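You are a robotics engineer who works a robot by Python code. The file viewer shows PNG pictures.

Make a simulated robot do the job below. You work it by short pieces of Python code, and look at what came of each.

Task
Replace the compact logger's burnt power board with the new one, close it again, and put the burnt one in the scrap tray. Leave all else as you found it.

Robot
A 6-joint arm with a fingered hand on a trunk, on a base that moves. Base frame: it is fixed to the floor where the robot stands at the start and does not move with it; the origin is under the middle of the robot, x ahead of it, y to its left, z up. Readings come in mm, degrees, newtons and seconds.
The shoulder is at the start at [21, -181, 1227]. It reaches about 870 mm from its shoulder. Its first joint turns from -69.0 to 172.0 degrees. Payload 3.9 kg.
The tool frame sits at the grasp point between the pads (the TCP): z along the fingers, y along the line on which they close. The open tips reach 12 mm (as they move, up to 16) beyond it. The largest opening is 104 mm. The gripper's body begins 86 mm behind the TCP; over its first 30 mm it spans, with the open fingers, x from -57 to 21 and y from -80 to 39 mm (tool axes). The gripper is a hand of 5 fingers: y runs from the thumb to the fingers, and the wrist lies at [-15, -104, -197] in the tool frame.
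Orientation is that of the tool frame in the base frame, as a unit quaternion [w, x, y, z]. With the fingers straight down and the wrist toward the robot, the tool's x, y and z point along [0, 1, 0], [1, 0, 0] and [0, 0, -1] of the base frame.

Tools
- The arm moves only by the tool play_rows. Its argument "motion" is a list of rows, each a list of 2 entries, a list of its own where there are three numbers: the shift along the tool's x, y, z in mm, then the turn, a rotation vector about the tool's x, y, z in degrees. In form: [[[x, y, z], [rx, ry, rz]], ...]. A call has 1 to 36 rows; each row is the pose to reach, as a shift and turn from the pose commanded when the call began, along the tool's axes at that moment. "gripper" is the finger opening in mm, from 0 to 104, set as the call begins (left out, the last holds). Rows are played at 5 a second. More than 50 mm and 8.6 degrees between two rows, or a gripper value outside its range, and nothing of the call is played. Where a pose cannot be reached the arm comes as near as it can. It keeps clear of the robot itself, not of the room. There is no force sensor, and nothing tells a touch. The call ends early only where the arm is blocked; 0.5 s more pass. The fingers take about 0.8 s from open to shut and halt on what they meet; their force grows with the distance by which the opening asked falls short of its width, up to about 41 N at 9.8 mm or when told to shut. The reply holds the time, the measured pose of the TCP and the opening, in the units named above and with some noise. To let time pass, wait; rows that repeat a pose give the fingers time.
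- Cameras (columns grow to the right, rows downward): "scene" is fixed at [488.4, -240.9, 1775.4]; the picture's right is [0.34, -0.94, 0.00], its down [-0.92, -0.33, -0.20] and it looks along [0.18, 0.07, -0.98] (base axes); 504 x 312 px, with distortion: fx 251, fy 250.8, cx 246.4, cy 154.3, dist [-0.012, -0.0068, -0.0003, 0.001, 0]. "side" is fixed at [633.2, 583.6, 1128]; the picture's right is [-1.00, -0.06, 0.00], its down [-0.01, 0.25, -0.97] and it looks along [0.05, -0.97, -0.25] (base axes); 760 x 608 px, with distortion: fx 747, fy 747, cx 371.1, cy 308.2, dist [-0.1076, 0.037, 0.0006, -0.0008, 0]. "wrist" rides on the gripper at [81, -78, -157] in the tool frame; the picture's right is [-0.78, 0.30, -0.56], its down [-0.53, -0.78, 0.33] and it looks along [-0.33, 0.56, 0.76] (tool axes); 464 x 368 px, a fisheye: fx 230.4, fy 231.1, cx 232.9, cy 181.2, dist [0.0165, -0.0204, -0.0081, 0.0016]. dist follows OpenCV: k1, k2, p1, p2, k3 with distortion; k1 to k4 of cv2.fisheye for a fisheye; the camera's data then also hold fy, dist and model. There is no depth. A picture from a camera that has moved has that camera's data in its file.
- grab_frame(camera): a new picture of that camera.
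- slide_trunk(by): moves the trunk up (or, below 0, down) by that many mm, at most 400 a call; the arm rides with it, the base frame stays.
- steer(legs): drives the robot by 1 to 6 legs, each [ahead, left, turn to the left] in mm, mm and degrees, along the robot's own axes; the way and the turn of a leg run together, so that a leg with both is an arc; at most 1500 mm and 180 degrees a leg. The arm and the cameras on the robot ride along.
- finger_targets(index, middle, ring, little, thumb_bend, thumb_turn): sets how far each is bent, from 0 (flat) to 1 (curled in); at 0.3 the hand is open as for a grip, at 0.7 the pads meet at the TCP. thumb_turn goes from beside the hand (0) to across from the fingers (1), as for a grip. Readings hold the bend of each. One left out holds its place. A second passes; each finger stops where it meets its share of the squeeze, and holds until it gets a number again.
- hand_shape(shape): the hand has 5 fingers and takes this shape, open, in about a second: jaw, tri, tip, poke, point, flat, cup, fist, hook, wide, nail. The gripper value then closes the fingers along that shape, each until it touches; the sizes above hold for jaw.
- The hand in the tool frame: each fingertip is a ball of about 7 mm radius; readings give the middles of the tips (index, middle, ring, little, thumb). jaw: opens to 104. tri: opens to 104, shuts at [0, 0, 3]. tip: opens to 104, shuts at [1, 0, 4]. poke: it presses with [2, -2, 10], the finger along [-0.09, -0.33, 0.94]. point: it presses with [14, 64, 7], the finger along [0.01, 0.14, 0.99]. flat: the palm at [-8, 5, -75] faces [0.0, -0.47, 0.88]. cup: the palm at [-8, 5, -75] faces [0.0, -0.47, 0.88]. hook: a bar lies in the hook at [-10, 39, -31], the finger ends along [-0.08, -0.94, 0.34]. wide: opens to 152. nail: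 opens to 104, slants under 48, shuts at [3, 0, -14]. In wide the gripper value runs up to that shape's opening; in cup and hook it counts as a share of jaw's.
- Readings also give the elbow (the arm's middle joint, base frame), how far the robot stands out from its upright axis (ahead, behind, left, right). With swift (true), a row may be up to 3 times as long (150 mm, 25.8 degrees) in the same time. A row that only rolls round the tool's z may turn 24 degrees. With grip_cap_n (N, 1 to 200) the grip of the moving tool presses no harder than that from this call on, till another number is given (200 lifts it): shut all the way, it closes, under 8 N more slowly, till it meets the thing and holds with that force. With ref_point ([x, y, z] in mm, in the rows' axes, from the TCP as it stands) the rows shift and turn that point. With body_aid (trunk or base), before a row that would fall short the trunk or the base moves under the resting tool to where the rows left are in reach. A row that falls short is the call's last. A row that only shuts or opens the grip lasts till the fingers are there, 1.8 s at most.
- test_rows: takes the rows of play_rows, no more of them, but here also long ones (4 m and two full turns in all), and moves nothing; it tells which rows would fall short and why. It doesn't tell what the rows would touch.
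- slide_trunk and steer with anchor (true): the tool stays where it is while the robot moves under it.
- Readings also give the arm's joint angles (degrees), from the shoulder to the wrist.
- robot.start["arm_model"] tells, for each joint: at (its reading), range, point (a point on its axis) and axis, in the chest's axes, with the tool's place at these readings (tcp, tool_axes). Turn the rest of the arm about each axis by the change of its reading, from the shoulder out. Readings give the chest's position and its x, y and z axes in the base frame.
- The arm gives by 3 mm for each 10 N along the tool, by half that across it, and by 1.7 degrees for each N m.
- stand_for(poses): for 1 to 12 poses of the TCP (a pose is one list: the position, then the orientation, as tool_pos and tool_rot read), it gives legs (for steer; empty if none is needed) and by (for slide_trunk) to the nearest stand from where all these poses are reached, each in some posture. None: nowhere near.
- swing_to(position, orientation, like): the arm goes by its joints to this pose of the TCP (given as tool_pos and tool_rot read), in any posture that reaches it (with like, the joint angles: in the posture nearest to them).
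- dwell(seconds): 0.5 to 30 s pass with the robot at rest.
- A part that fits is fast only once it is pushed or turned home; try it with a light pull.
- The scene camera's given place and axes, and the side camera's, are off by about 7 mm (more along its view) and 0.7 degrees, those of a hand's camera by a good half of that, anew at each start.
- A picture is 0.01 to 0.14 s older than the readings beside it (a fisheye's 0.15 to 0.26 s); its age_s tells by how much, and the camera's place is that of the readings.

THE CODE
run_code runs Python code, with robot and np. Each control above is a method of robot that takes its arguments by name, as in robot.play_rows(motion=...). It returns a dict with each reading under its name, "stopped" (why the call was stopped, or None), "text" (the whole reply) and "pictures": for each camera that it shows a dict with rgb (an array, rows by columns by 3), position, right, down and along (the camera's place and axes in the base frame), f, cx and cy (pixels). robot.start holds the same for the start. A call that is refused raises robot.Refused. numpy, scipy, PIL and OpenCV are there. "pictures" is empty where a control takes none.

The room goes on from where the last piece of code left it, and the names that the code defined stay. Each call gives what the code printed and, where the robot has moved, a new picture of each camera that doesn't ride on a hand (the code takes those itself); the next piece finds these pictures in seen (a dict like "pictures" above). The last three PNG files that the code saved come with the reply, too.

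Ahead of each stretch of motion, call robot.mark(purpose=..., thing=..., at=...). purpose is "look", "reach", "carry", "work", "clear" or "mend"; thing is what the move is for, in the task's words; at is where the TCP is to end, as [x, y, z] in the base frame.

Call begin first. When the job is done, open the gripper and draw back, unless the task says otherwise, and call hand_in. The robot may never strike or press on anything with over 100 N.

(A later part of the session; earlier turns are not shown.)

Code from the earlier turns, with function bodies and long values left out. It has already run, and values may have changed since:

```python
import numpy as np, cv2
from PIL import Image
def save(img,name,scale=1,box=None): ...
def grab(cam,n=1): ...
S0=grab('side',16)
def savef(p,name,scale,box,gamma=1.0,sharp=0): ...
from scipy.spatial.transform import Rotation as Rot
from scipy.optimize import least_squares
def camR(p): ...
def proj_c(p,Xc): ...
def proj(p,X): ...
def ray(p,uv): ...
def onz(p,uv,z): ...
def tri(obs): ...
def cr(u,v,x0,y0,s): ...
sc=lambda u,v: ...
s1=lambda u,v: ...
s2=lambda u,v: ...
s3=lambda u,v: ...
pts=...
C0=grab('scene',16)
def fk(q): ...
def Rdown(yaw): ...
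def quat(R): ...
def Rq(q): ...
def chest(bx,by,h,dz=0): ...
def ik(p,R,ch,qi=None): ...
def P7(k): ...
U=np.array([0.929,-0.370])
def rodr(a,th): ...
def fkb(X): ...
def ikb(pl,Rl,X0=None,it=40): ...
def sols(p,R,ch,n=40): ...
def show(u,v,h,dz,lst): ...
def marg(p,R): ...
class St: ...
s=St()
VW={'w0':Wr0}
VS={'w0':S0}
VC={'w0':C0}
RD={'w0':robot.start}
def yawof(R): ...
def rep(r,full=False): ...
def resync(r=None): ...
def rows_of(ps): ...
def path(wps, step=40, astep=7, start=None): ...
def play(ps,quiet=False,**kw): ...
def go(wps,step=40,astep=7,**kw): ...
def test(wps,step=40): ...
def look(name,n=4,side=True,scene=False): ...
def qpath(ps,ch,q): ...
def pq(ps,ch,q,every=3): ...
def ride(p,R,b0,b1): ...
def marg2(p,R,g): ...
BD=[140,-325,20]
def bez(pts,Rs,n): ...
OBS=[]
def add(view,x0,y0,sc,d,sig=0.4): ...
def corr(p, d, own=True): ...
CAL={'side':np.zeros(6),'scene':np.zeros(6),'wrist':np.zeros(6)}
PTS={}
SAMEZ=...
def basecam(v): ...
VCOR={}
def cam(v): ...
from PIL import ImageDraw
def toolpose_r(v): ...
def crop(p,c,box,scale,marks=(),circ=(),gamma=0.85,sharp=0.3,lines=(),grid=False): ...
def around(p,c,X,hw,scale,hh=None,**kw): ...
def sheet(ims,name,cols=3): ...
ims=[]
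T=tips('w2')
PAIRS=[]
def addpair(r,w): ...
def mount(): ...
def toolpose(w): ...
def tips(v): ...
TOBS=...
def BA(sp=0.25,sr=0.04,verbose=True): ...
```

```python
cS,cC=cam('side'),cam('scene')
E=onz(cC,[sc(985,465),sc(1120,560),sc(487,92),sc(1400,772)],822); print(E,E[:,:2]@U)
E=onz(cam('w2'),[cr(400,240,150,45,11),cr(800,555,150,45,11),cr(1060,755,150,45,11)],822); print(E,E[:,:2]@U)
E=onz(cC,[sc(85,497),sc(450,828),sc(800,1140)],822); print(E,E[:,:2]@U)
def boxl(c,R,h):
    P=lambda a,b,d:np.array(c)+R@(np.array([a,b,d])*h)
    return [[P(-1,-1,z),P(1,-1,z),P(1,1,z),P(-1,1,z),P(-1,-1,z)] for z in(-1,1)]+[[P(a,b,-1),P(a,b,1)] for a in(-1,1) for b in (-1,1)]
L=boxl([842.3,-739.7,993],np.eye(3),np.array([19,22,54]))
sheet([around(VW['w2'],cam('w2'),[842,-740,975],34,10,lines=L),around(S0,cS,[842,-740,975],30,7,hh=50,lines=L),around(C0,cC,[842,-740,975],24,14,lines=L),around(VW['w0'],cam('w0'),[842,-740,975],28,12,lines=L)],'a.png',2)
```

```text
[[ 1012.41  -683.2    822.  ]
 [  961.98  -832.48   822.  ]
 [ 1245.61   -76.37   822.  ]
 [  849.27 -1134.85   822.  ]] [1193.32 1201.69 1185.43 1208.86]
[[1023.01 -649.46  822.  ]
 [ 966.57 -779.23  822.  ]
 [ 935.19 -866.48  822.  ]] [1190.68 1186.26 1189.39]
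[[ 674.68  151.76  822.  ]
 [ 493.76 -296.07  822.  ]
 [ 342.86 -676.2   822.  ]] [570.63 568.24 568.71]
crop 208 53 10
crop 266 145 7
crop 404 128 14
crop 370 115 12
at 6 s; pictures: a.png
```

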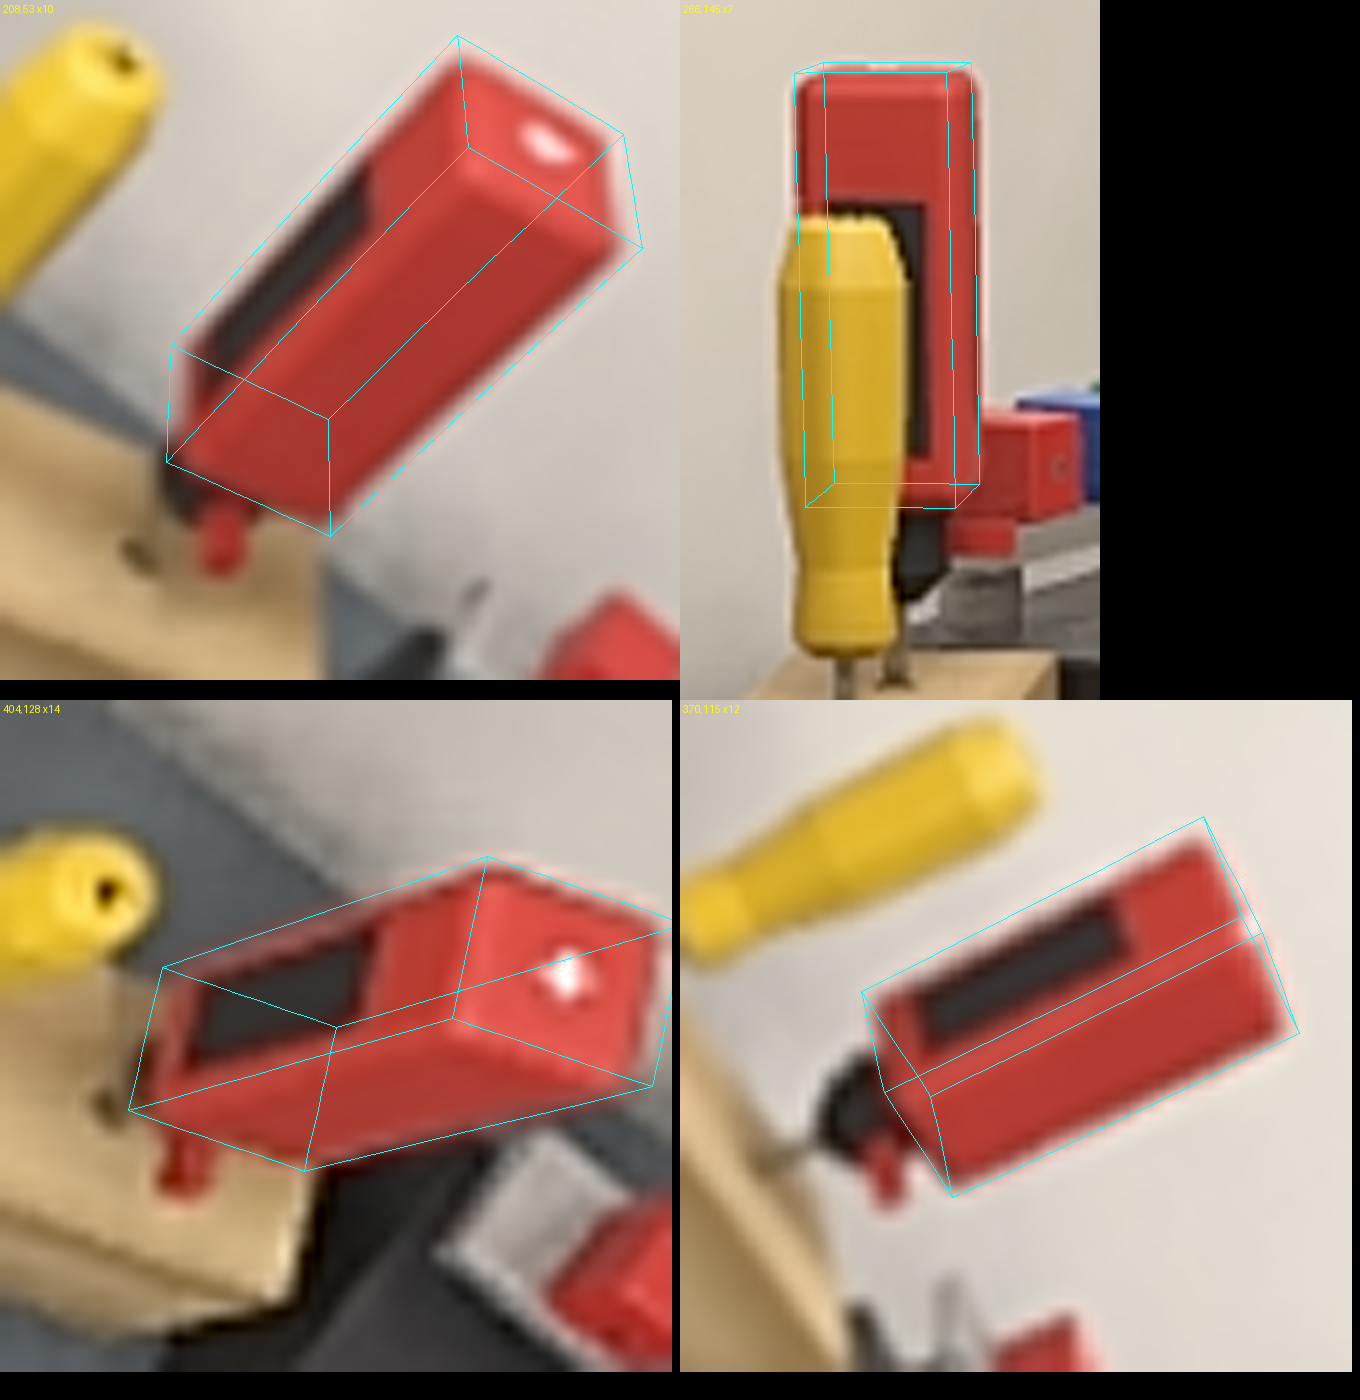

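```python
def leg_to(b1):
    b0=s.last['robot x, y, heading']; th=np.radians(b1[2]-b0[2]); D=np.array(b1[:2],float)-b0[:2]
    a=-np.radians(b0[2])-th/2; k=1 if abs(th)<1e-6 else (th/2)/np.sin(th/2)
    v=k*np.array([[np.cos(a),-np.sin(a)],[np.sin(a),np.cos(a)]])@D
    return [round(float(v[0]),1),round(float(v[1]),1),round(float(np.degrees(th)),2)]
def look(name,n=4,side=True,scene=False):
    VW[name]=grab('wrist',n); RD[name]={k:v for k,v in s.last.items() if k!='pictures'}; addpair(RD[name],VW[name])
    if side: VS[name]=grab('side',n)
    if scene: VC[name]=grab('scene',n)
    p,R=toolpose(name); print(name,'tool',p,'minus cmd',p-s.p,np.degrees(Rot.from_matrix(R@s.R.T).as_rotvec()))
    return VW[name]
def drive(b1,**kw):
    b0=list(s.last['robot x, y, heading']); leg=leg_to(b1); print('leg',leg)
    r=robot.steer(legs=[leg],**kw)
    if not kw.get('anchor'): s.p,s.R=ride(s.p,s.R,b0,r['robot x, y, heading'])
    rep(r); print(r['robot x, y, heading'],r['chest position'],r['stopped']); return r
robot.mark(purpose='reach',thing='power screwdriver',at=[835,-738,1105])
r=drive(BD)
w=look('w3',8)
savef(w,'a.png',3,(0,0,464,368))
```

```text
leg [84.9, -346.0, 20.0]
t 9.4 stop None pos [ 830.1 -737.9 1104.8] err [-1.55 -1.58 -0.2 ] rerr [0.16 0.16 0.12] yaw -0.1 w 103.8 q [37.0, 52.5, 0.0, 71.9, 41.6, -77.9, 3.8]
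[138.1, -320.9, 19.8] [113.7, -335.8, 1337.9] None
w3 tool [ 829.9  -737.25 1104.71] minus cmd [-1.75 -0.93 -0.29] [0.03 0.21 0.13]
at 9 s; pictures: scene, side, a.png
```

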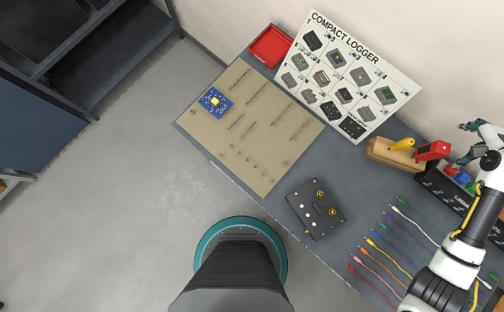

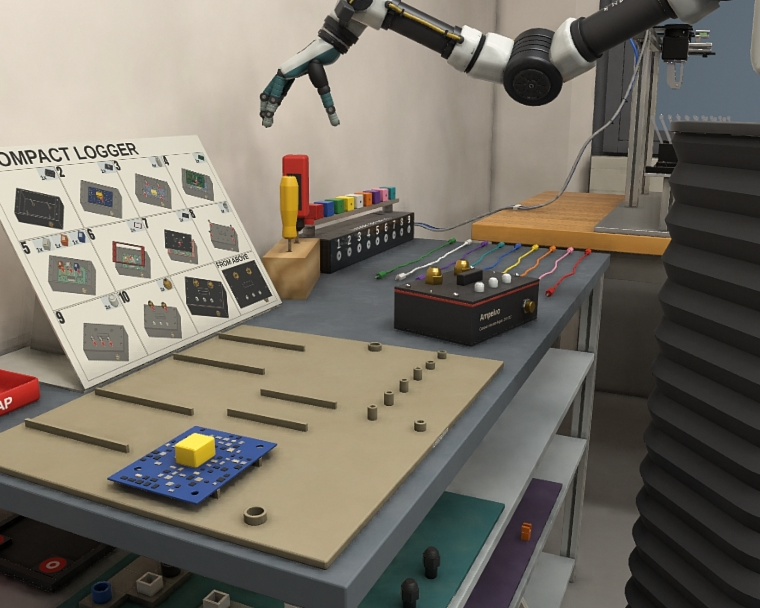

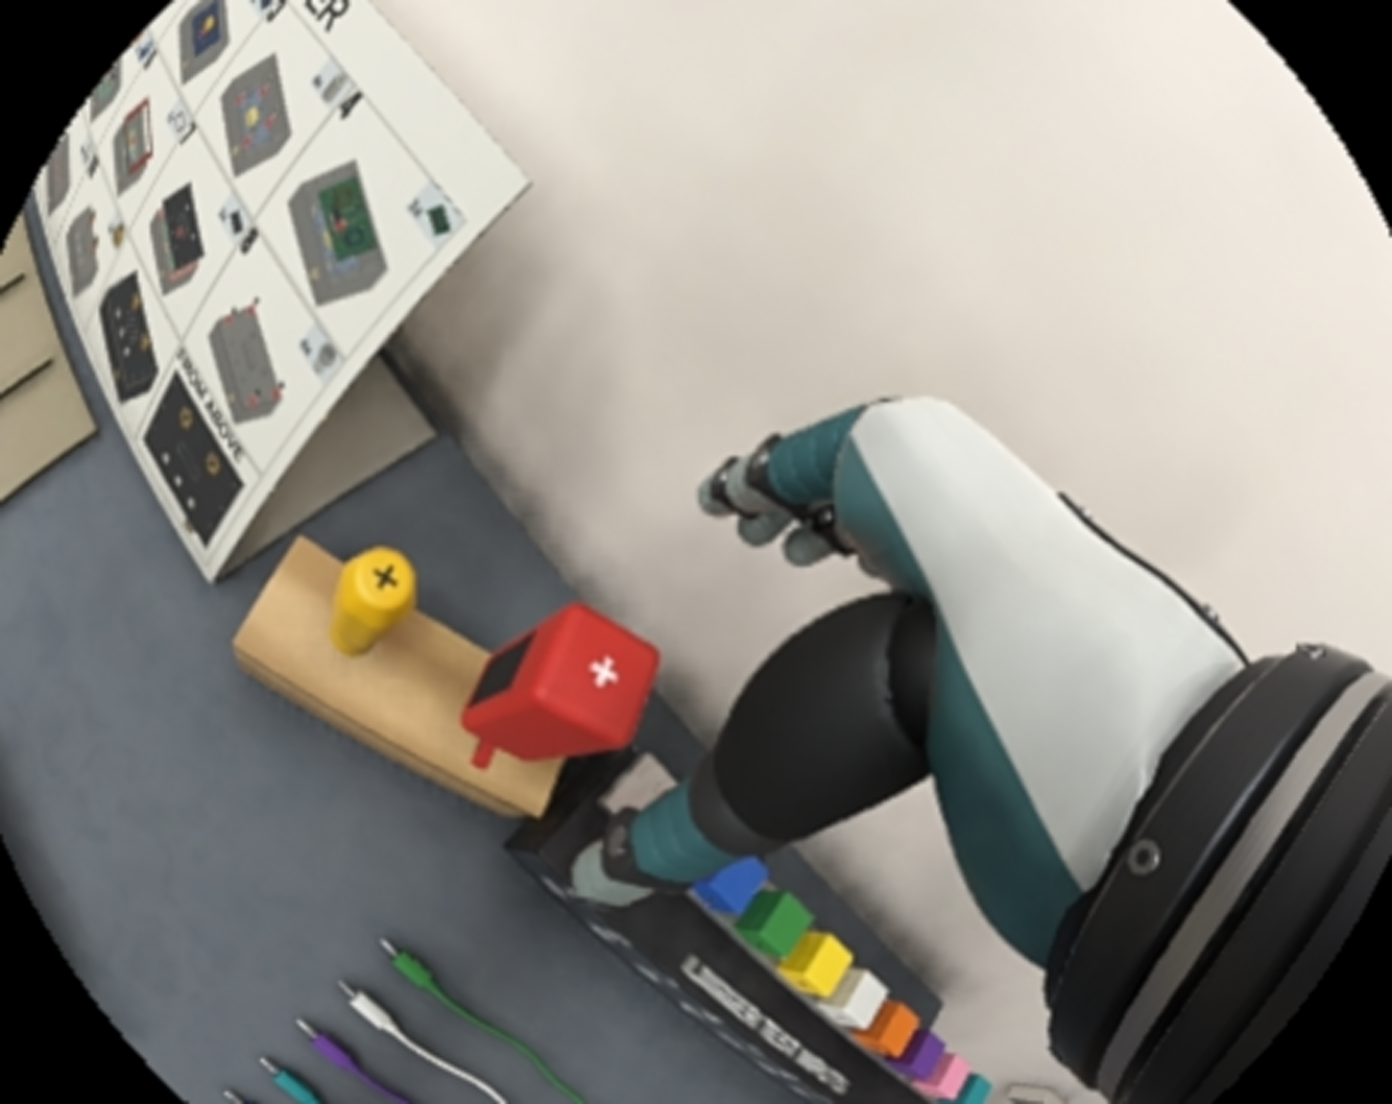

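```python
L=boxl([842.3,-739.7,993],np.eye(3),np.array([21,21,54]))
crop(VW['w3'],cam('w3'),(65,165,230,285),9,lines=L,marks=[PTS[k] for k in('rtop','ytop','blkBL','blkFL','blkFR','postBR')]).save('a.png')
crop(VW['w3'],cam('w3'),(20,0,190,190),8).save('b.png')
T=tips('w3'); sheet([around(VS['w3'],cam('side'),T[i],20,14,circ=[(t,7) for t in T]) for i in (4,0)]+[around(VW['w3'],cam('w3'),T[1],28,10,circ=[(t,7) for t in T])],'c.png')
```

```text
crop 315 101 14
crop 247 103 14
crop 223 147 10
at 9 s; pictures: a.png, b.png, c.png
```

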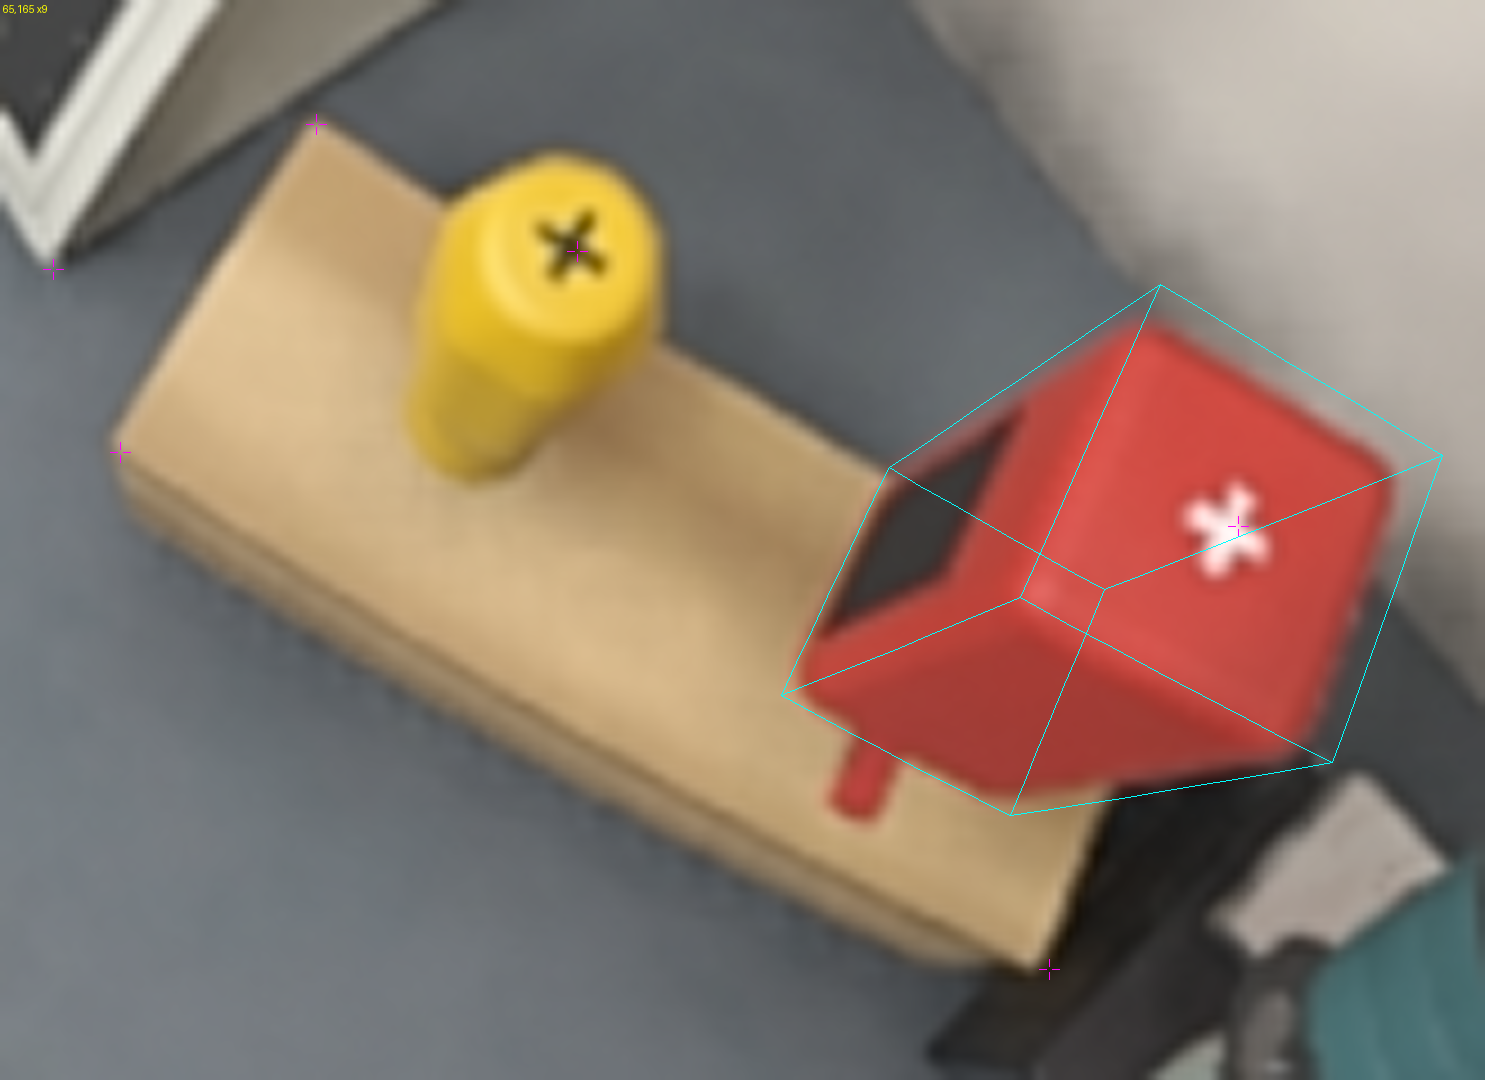

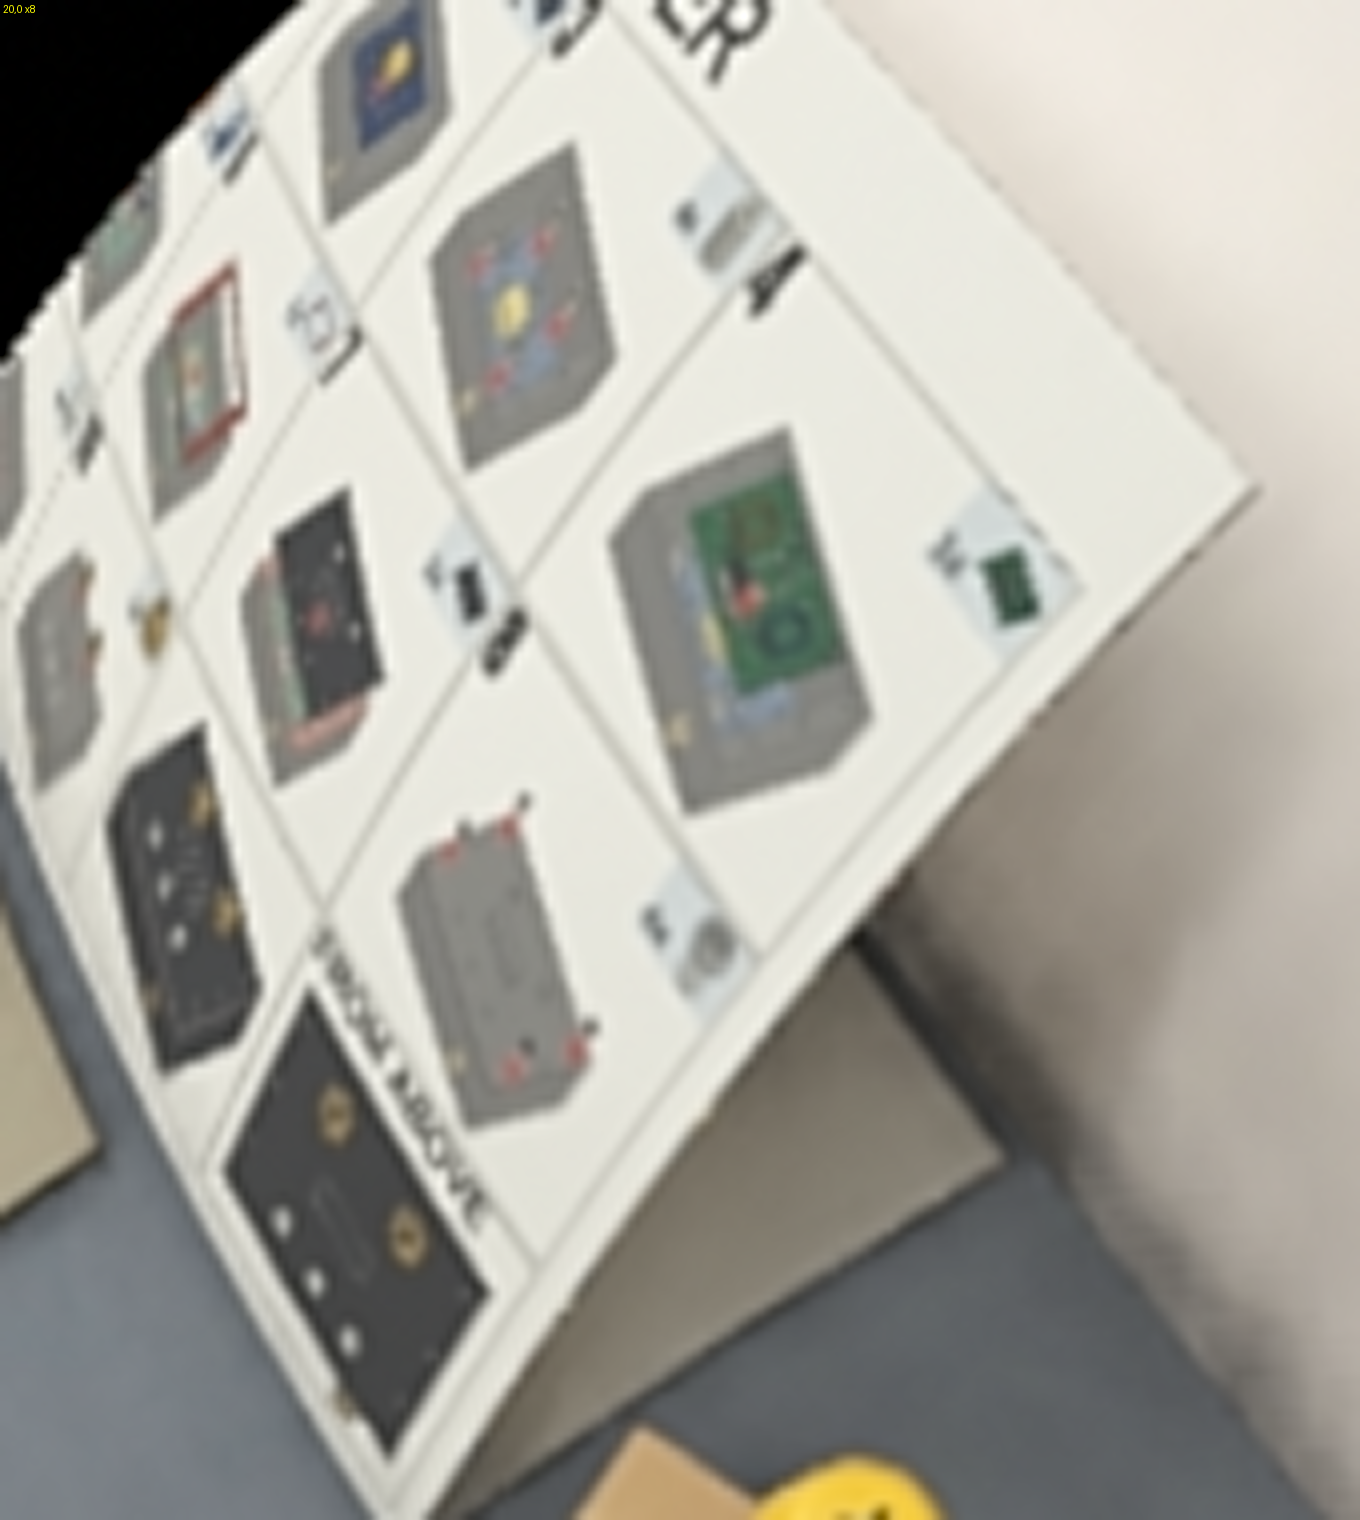

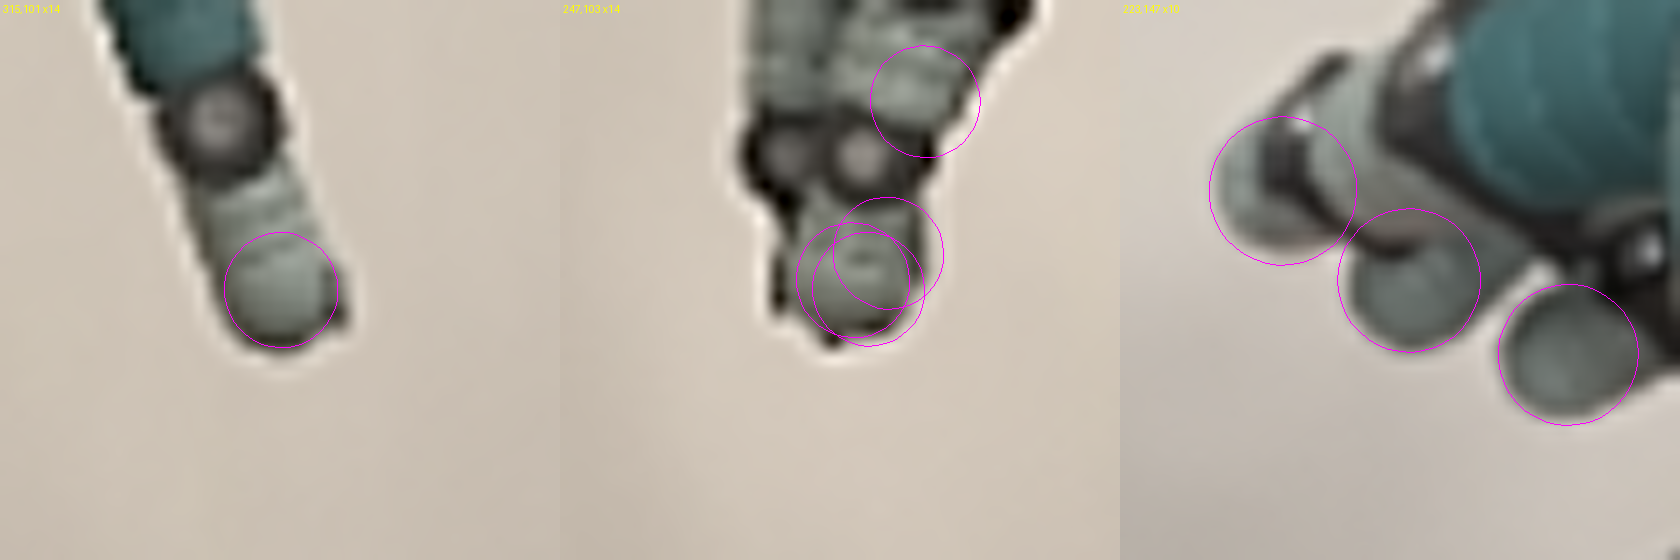

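```python
add('w3',65,165,9,dict(rtop=(1227,531),ytop=(571,246),blkBL=(316,113),blkFL=(109,446),blkFR=(1036,975),postBR=(49,270)),0.4)
add('w3',20,0,8,dict(postTR=(1260,483),matBR=(99,1143)),0.5)
TOBS+=[('side','w3',4,cr(279,293,315,101,14),.5),('side','w3',0,cr(302,285,247,103,14),.7),('w3','w3',1,cr(293,283,223,147,10),.6),('w3','w3',2,cr(449,351,223,147,10),.6),('w3','w3',0,cr(165,183,223,147,10),1.)]
TOBS=[t for t in TOBS if t[0]!='w2' or t[2]==4]
BA(verbose=['scr','rt','rh','blk'])
p,R=toolpose('w3')
L=boxl(p+R@np.array([0,0,-56+54]),R,np.array([20,20,54]))
crop(VS['w3'],cam('side'),(250,0,390,140),7,lines=L).save('a.png')
ax=PTS['rtop']-PTS['rhole']; ax/=np.linalg.norm(ax); print(ax*100)
c0=PTS['rtop']-ax*54
sheet([crop(VW['w3'],cam('w3'),(145,190,230,265),9,lines=boxl(c0,Rot.from_euler('z',a,degrees=True).as_matrix(),np.array([20,20,54]))) for a in (0,-2)],'b.png')
```

```text
cost 62.10720268568131 n 215
side [-0.26  2.63  4.77 -0.46 -0.03 -0.04] sd [1.69 1.23 1.3  0.06 0.08 0.07]
scene [-0.87  3.78 -2.43 -0.09 -0.24 -0.06] sd [2.42 2.94 1.24 0.17 0.15 0.08]
wrist [ 3.58  3.44  4.84 -0.18  0.09  0.34] sd [0.47 0.51 0.68 0.09 0.08 0.06]
tips [[-0.8, 0.0], [-1.0, -0.5], [0.1, -0.2], [0.1, -0.2], [0.4, 0.4], [1.2, -0.2], [0.2, -0.0], [-0.6, -0.2], [-0.4, -0.2], [-0.1, 0.5], [-0.2, 0.9]]
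scene rms 0.21  []
side rms 0.25  []
w0 rms 0.39 [-0.08  0.06  0.02 -0.03 -0.02  0.01] [('pb4', (0.3, -1.2)), ('blkFR', (1.2, 0.1))]
w1 rms 0.33 [ 0.26 -0.09 -0.11  0.03  0.05  0.02] [('ytop', (1.3, -0.4))]
w2 rms 0.23 [-0.17 -0.07  0.06 -0.   -0.03  0.01] [('matBR', (0.1, -0.8))]
w3 rms 0.29 [ 0.05  0.02  0.03  0.    0.01 -0.03] []
blkBL [ 878.44 -602.06  890.37] [0.73 0.8  0.67]
blkFL [ 807.73 -602.5   890.37] [0.66 0.76 0.67]
blkFR [ 807.09 -792.36  890.39] [0.72 0.89 0.68]
rhole [ 842.93 -739.32  890.41] [0.85 1.05 0.68]
rtop [ 840.77 -738.16 1047.05] [0.65 0.73 0.87]
scrBL [ 640.31 -435.56  886.15] [0.6  0.8  0.55]
scrBR [ 541.94 -564.89  886.16] [0.55 0.74 0.56]
scrFL [ 576.18 -387.31  886.17] [0.56 0.83 0.55]
scrFR [ 477.83 -515.91  886.16] [0.53 0.74 0.56]
[-1.38  0.74 99.99]
at 9 s; pictures: a.png, b.png
```

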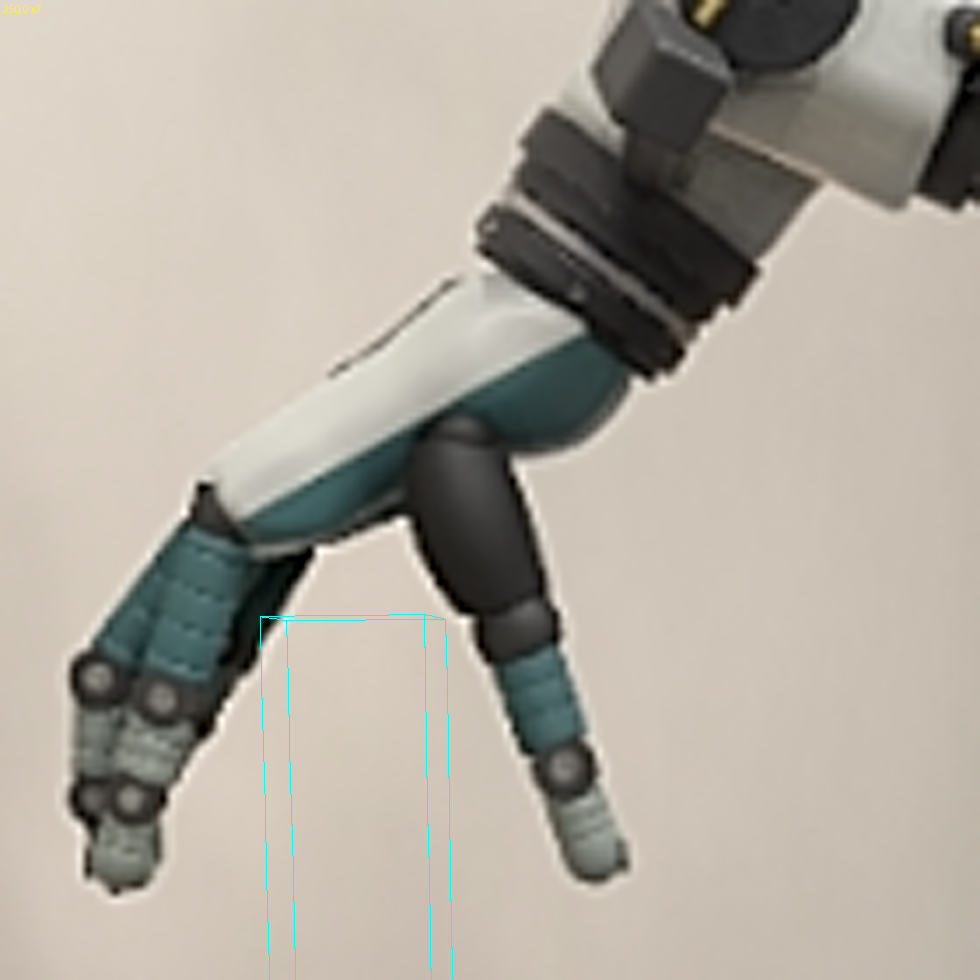

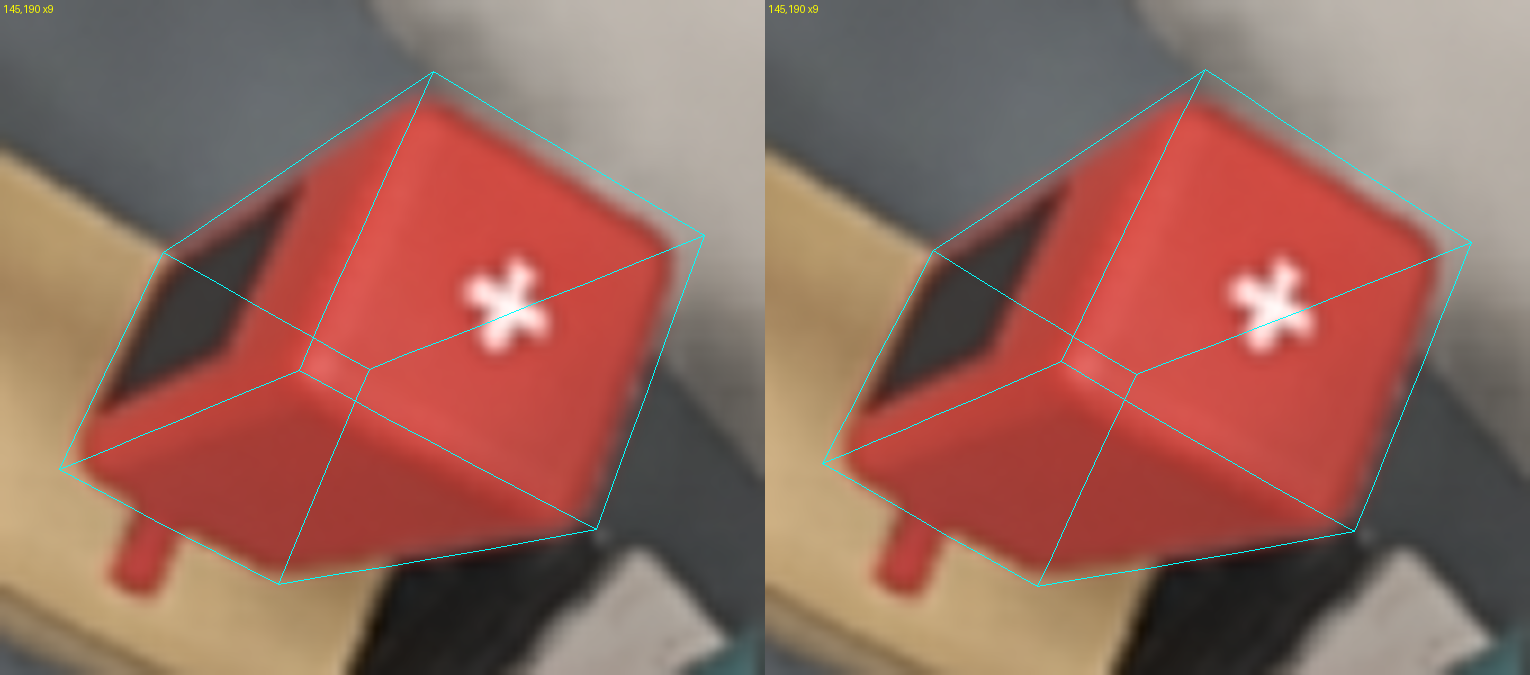

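```python
def sync(w=None):
    w=w or robot.grab_frame(camera='wrist')['pictures']['wrist']; s.p,s.R=toolpose(w); return s.p
sync(VW['w3'])
PG=np.array([841.5,-739.5,1005.]); RG=Rdown(-0.7)
robot.mark(purpose='reach',thing='power screwdriver',at=PG.tolist())
r=go([(PG+[0,0,60],RG,30),(PG+[0,0,10],RG,25),(PG,RG,10)],gripper=72)
w=look('w4',4)
L=boxl(c0,Rot.from_euler('z',-1,degrees=True).as_matrix(),np.array([20,20,54]))
crop(w,cam('w4'),(60,120,380,368),4,lines=L).save('a.png')
crop(VS['w4'],cam('side'),(240,80,380,270),6,lines=L).save('b.png')
print(r['fingertips'])
```

```text
t 10.8 stop None pos [ 840.  -739.1 1004.8] err [-1.5  0.4 -0.2] rerr [-0.08  0.24  0.21] yaw -0.5 w 72.3 q [33.8, 46.5, 0.0, 61.1, 38.3, -65.2, -0.7]
w4 tool [ 838.66 -738.01 1005.  ] minus cmd [-2.84  1.49 -0.  ] [-0.02  0.23  0.19]
[[5.3, 42.4, 4.0], [-11.3, 42.5, 3.2], [-27.4, 44.3, 0.3], [-42.9, 44.6, -12.9], [0.2, -44.2, 2.7]]
at 11 s; pictures: scene, side, a.png, b.png
```

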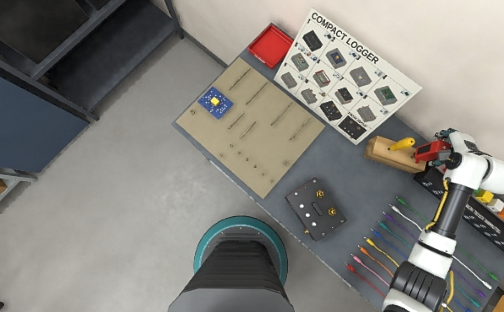

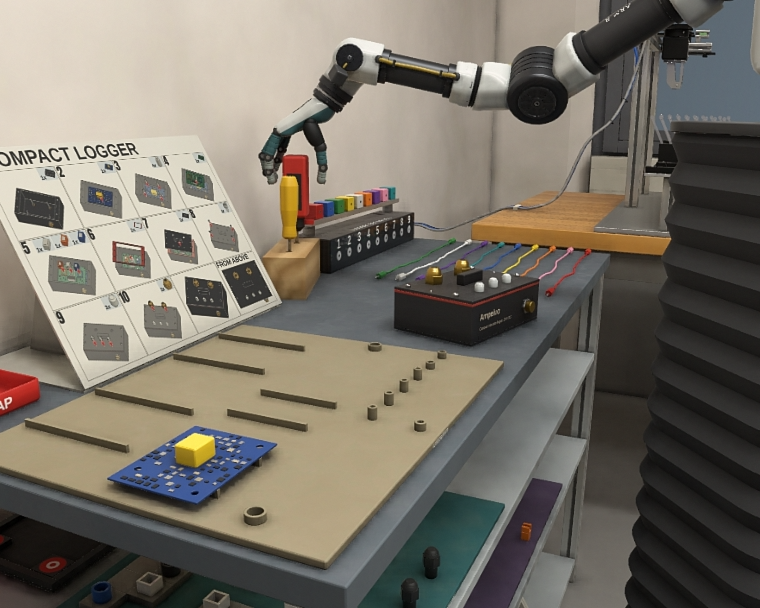

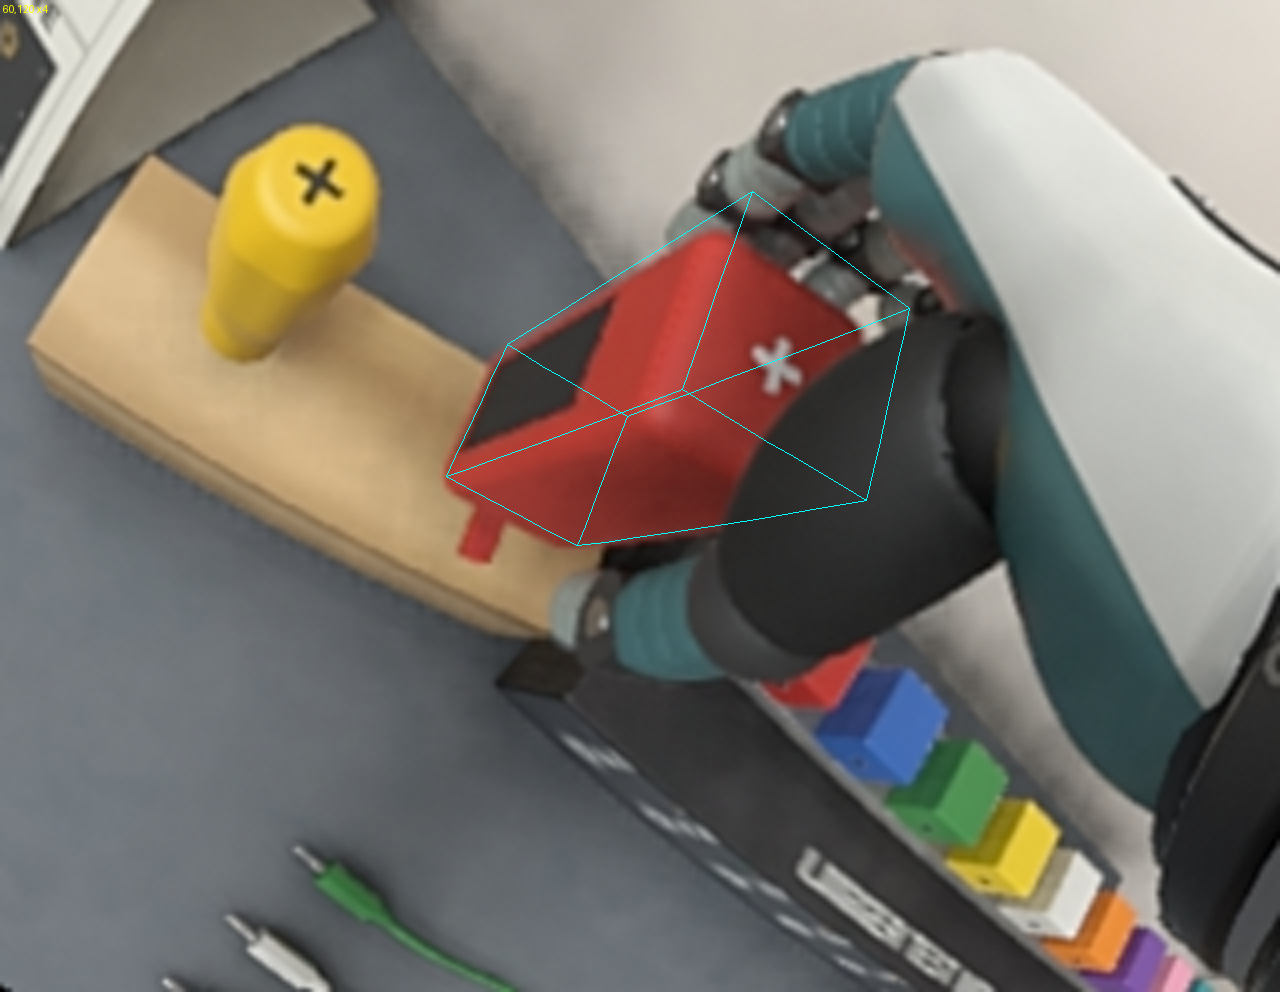

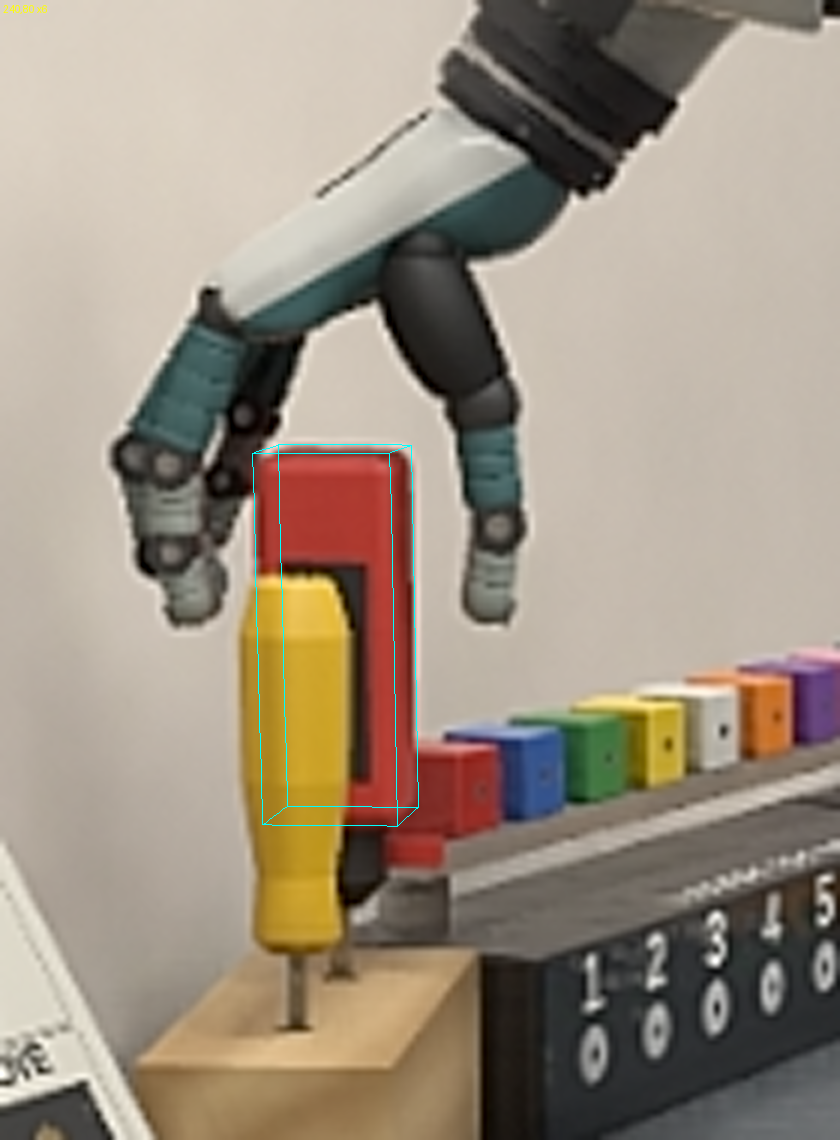

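```python
def pnp(v,d,x0,y0,sc):
    uv=np.array([cr(a,b,x0,y0,sc) for a,b in d.values()]); X=np.array([PTS[k] for k in d]); c=corr(VW[v],CAL['wrist'])
    print('resid',(proj(c,X)-uv).round(1).tolist())
    def f(x):
        c2=dict(c); c2['position']=c['position']+x; return np.r_[(proj(c2,X)-uv).ravel()/0.4,x/3]
    r=least_squares(f,np.zeros(3)); print('shift',r.x,r.fun[:-3].round(1)*.4); return r.x
pnp('w4',dict(rtop=(777,366),ytop=(319,182),blkBL=(153,154),blkFL=(27,343),postBR=(9,247)),60,120,4)
for a,b in PAIRS: print(a)
w=robot.grab_frame(camera='wrist')['pictures']['wrist']; print(w['position'],VW['w4']['position'])
crop(VW['w4'],cam('w4'),(55,140,290,275),6,marks=[PTS[k] for k in('rtop','ytop','blkBL','blkFL','postBR')]).save('a.png')
```

```text
resid [[7.6, -4.6], [5.0, -5.1], [1.4, -2.9], [1.5, -2.3], [-0.4, -1.5]]
shift [ 2.02 -0.97  6.34] [-0.04 -0.52  0.48  0.   -0.4   0.08  0.52  0.12 -1.24  0.76]
[  81.33  -77.41 -157.08]
[  81.82  -76.02 -158.28]
[  82.    -76.84 -158.13]
[  83.04  -76.86 -157.55]
[  83.22  -78.48 -158.09]
[ 762.9 -655.  1163.1] [ 762.9 -655.  1163.1]
at 11 s; pictures: a.png
```

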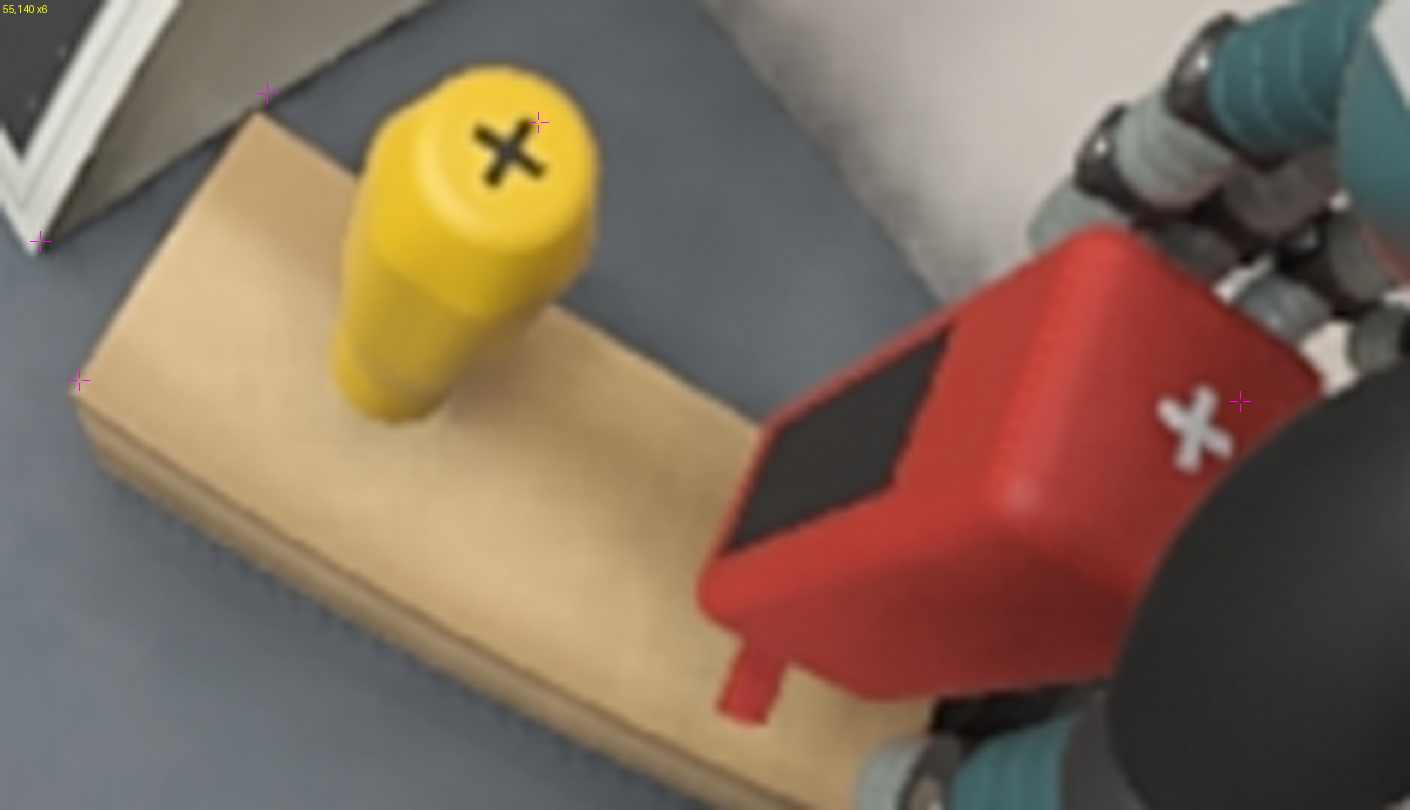

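```python
r=robot.dwell(seconds=0.5); rep(r)
w=look('w5',4); print(w['position'],w['age_s'],r['chest position'])
crop(VW['w5'],cam('w5'),(55,140,290,275),6,marks=[PTS[k] for k in('rtop','ytop','blkBL','blkFL','postBR')]).save('a.png')
```

```text
t 11.3 stop None pos [ 840.  -738.9 1005. ] err [-1.5  0.6  0. ] rerr [-0.16  0.16  0.21] yaw -0.5 w 72.4 q [33.8, 46.5, 0.0, 61.2, 38.3, -65.2, -0.6]
w5 tool [ 838.9  -738.09 1005.22] minus cmd [-2.6   1.41  0.22] [-0.04  0.18  0.19]
[ 762.8 -654.9 1163.3] 0.259 [113.3, -335.7, 1338.9]
at 11 s; pictures: scene, side, a.png
```

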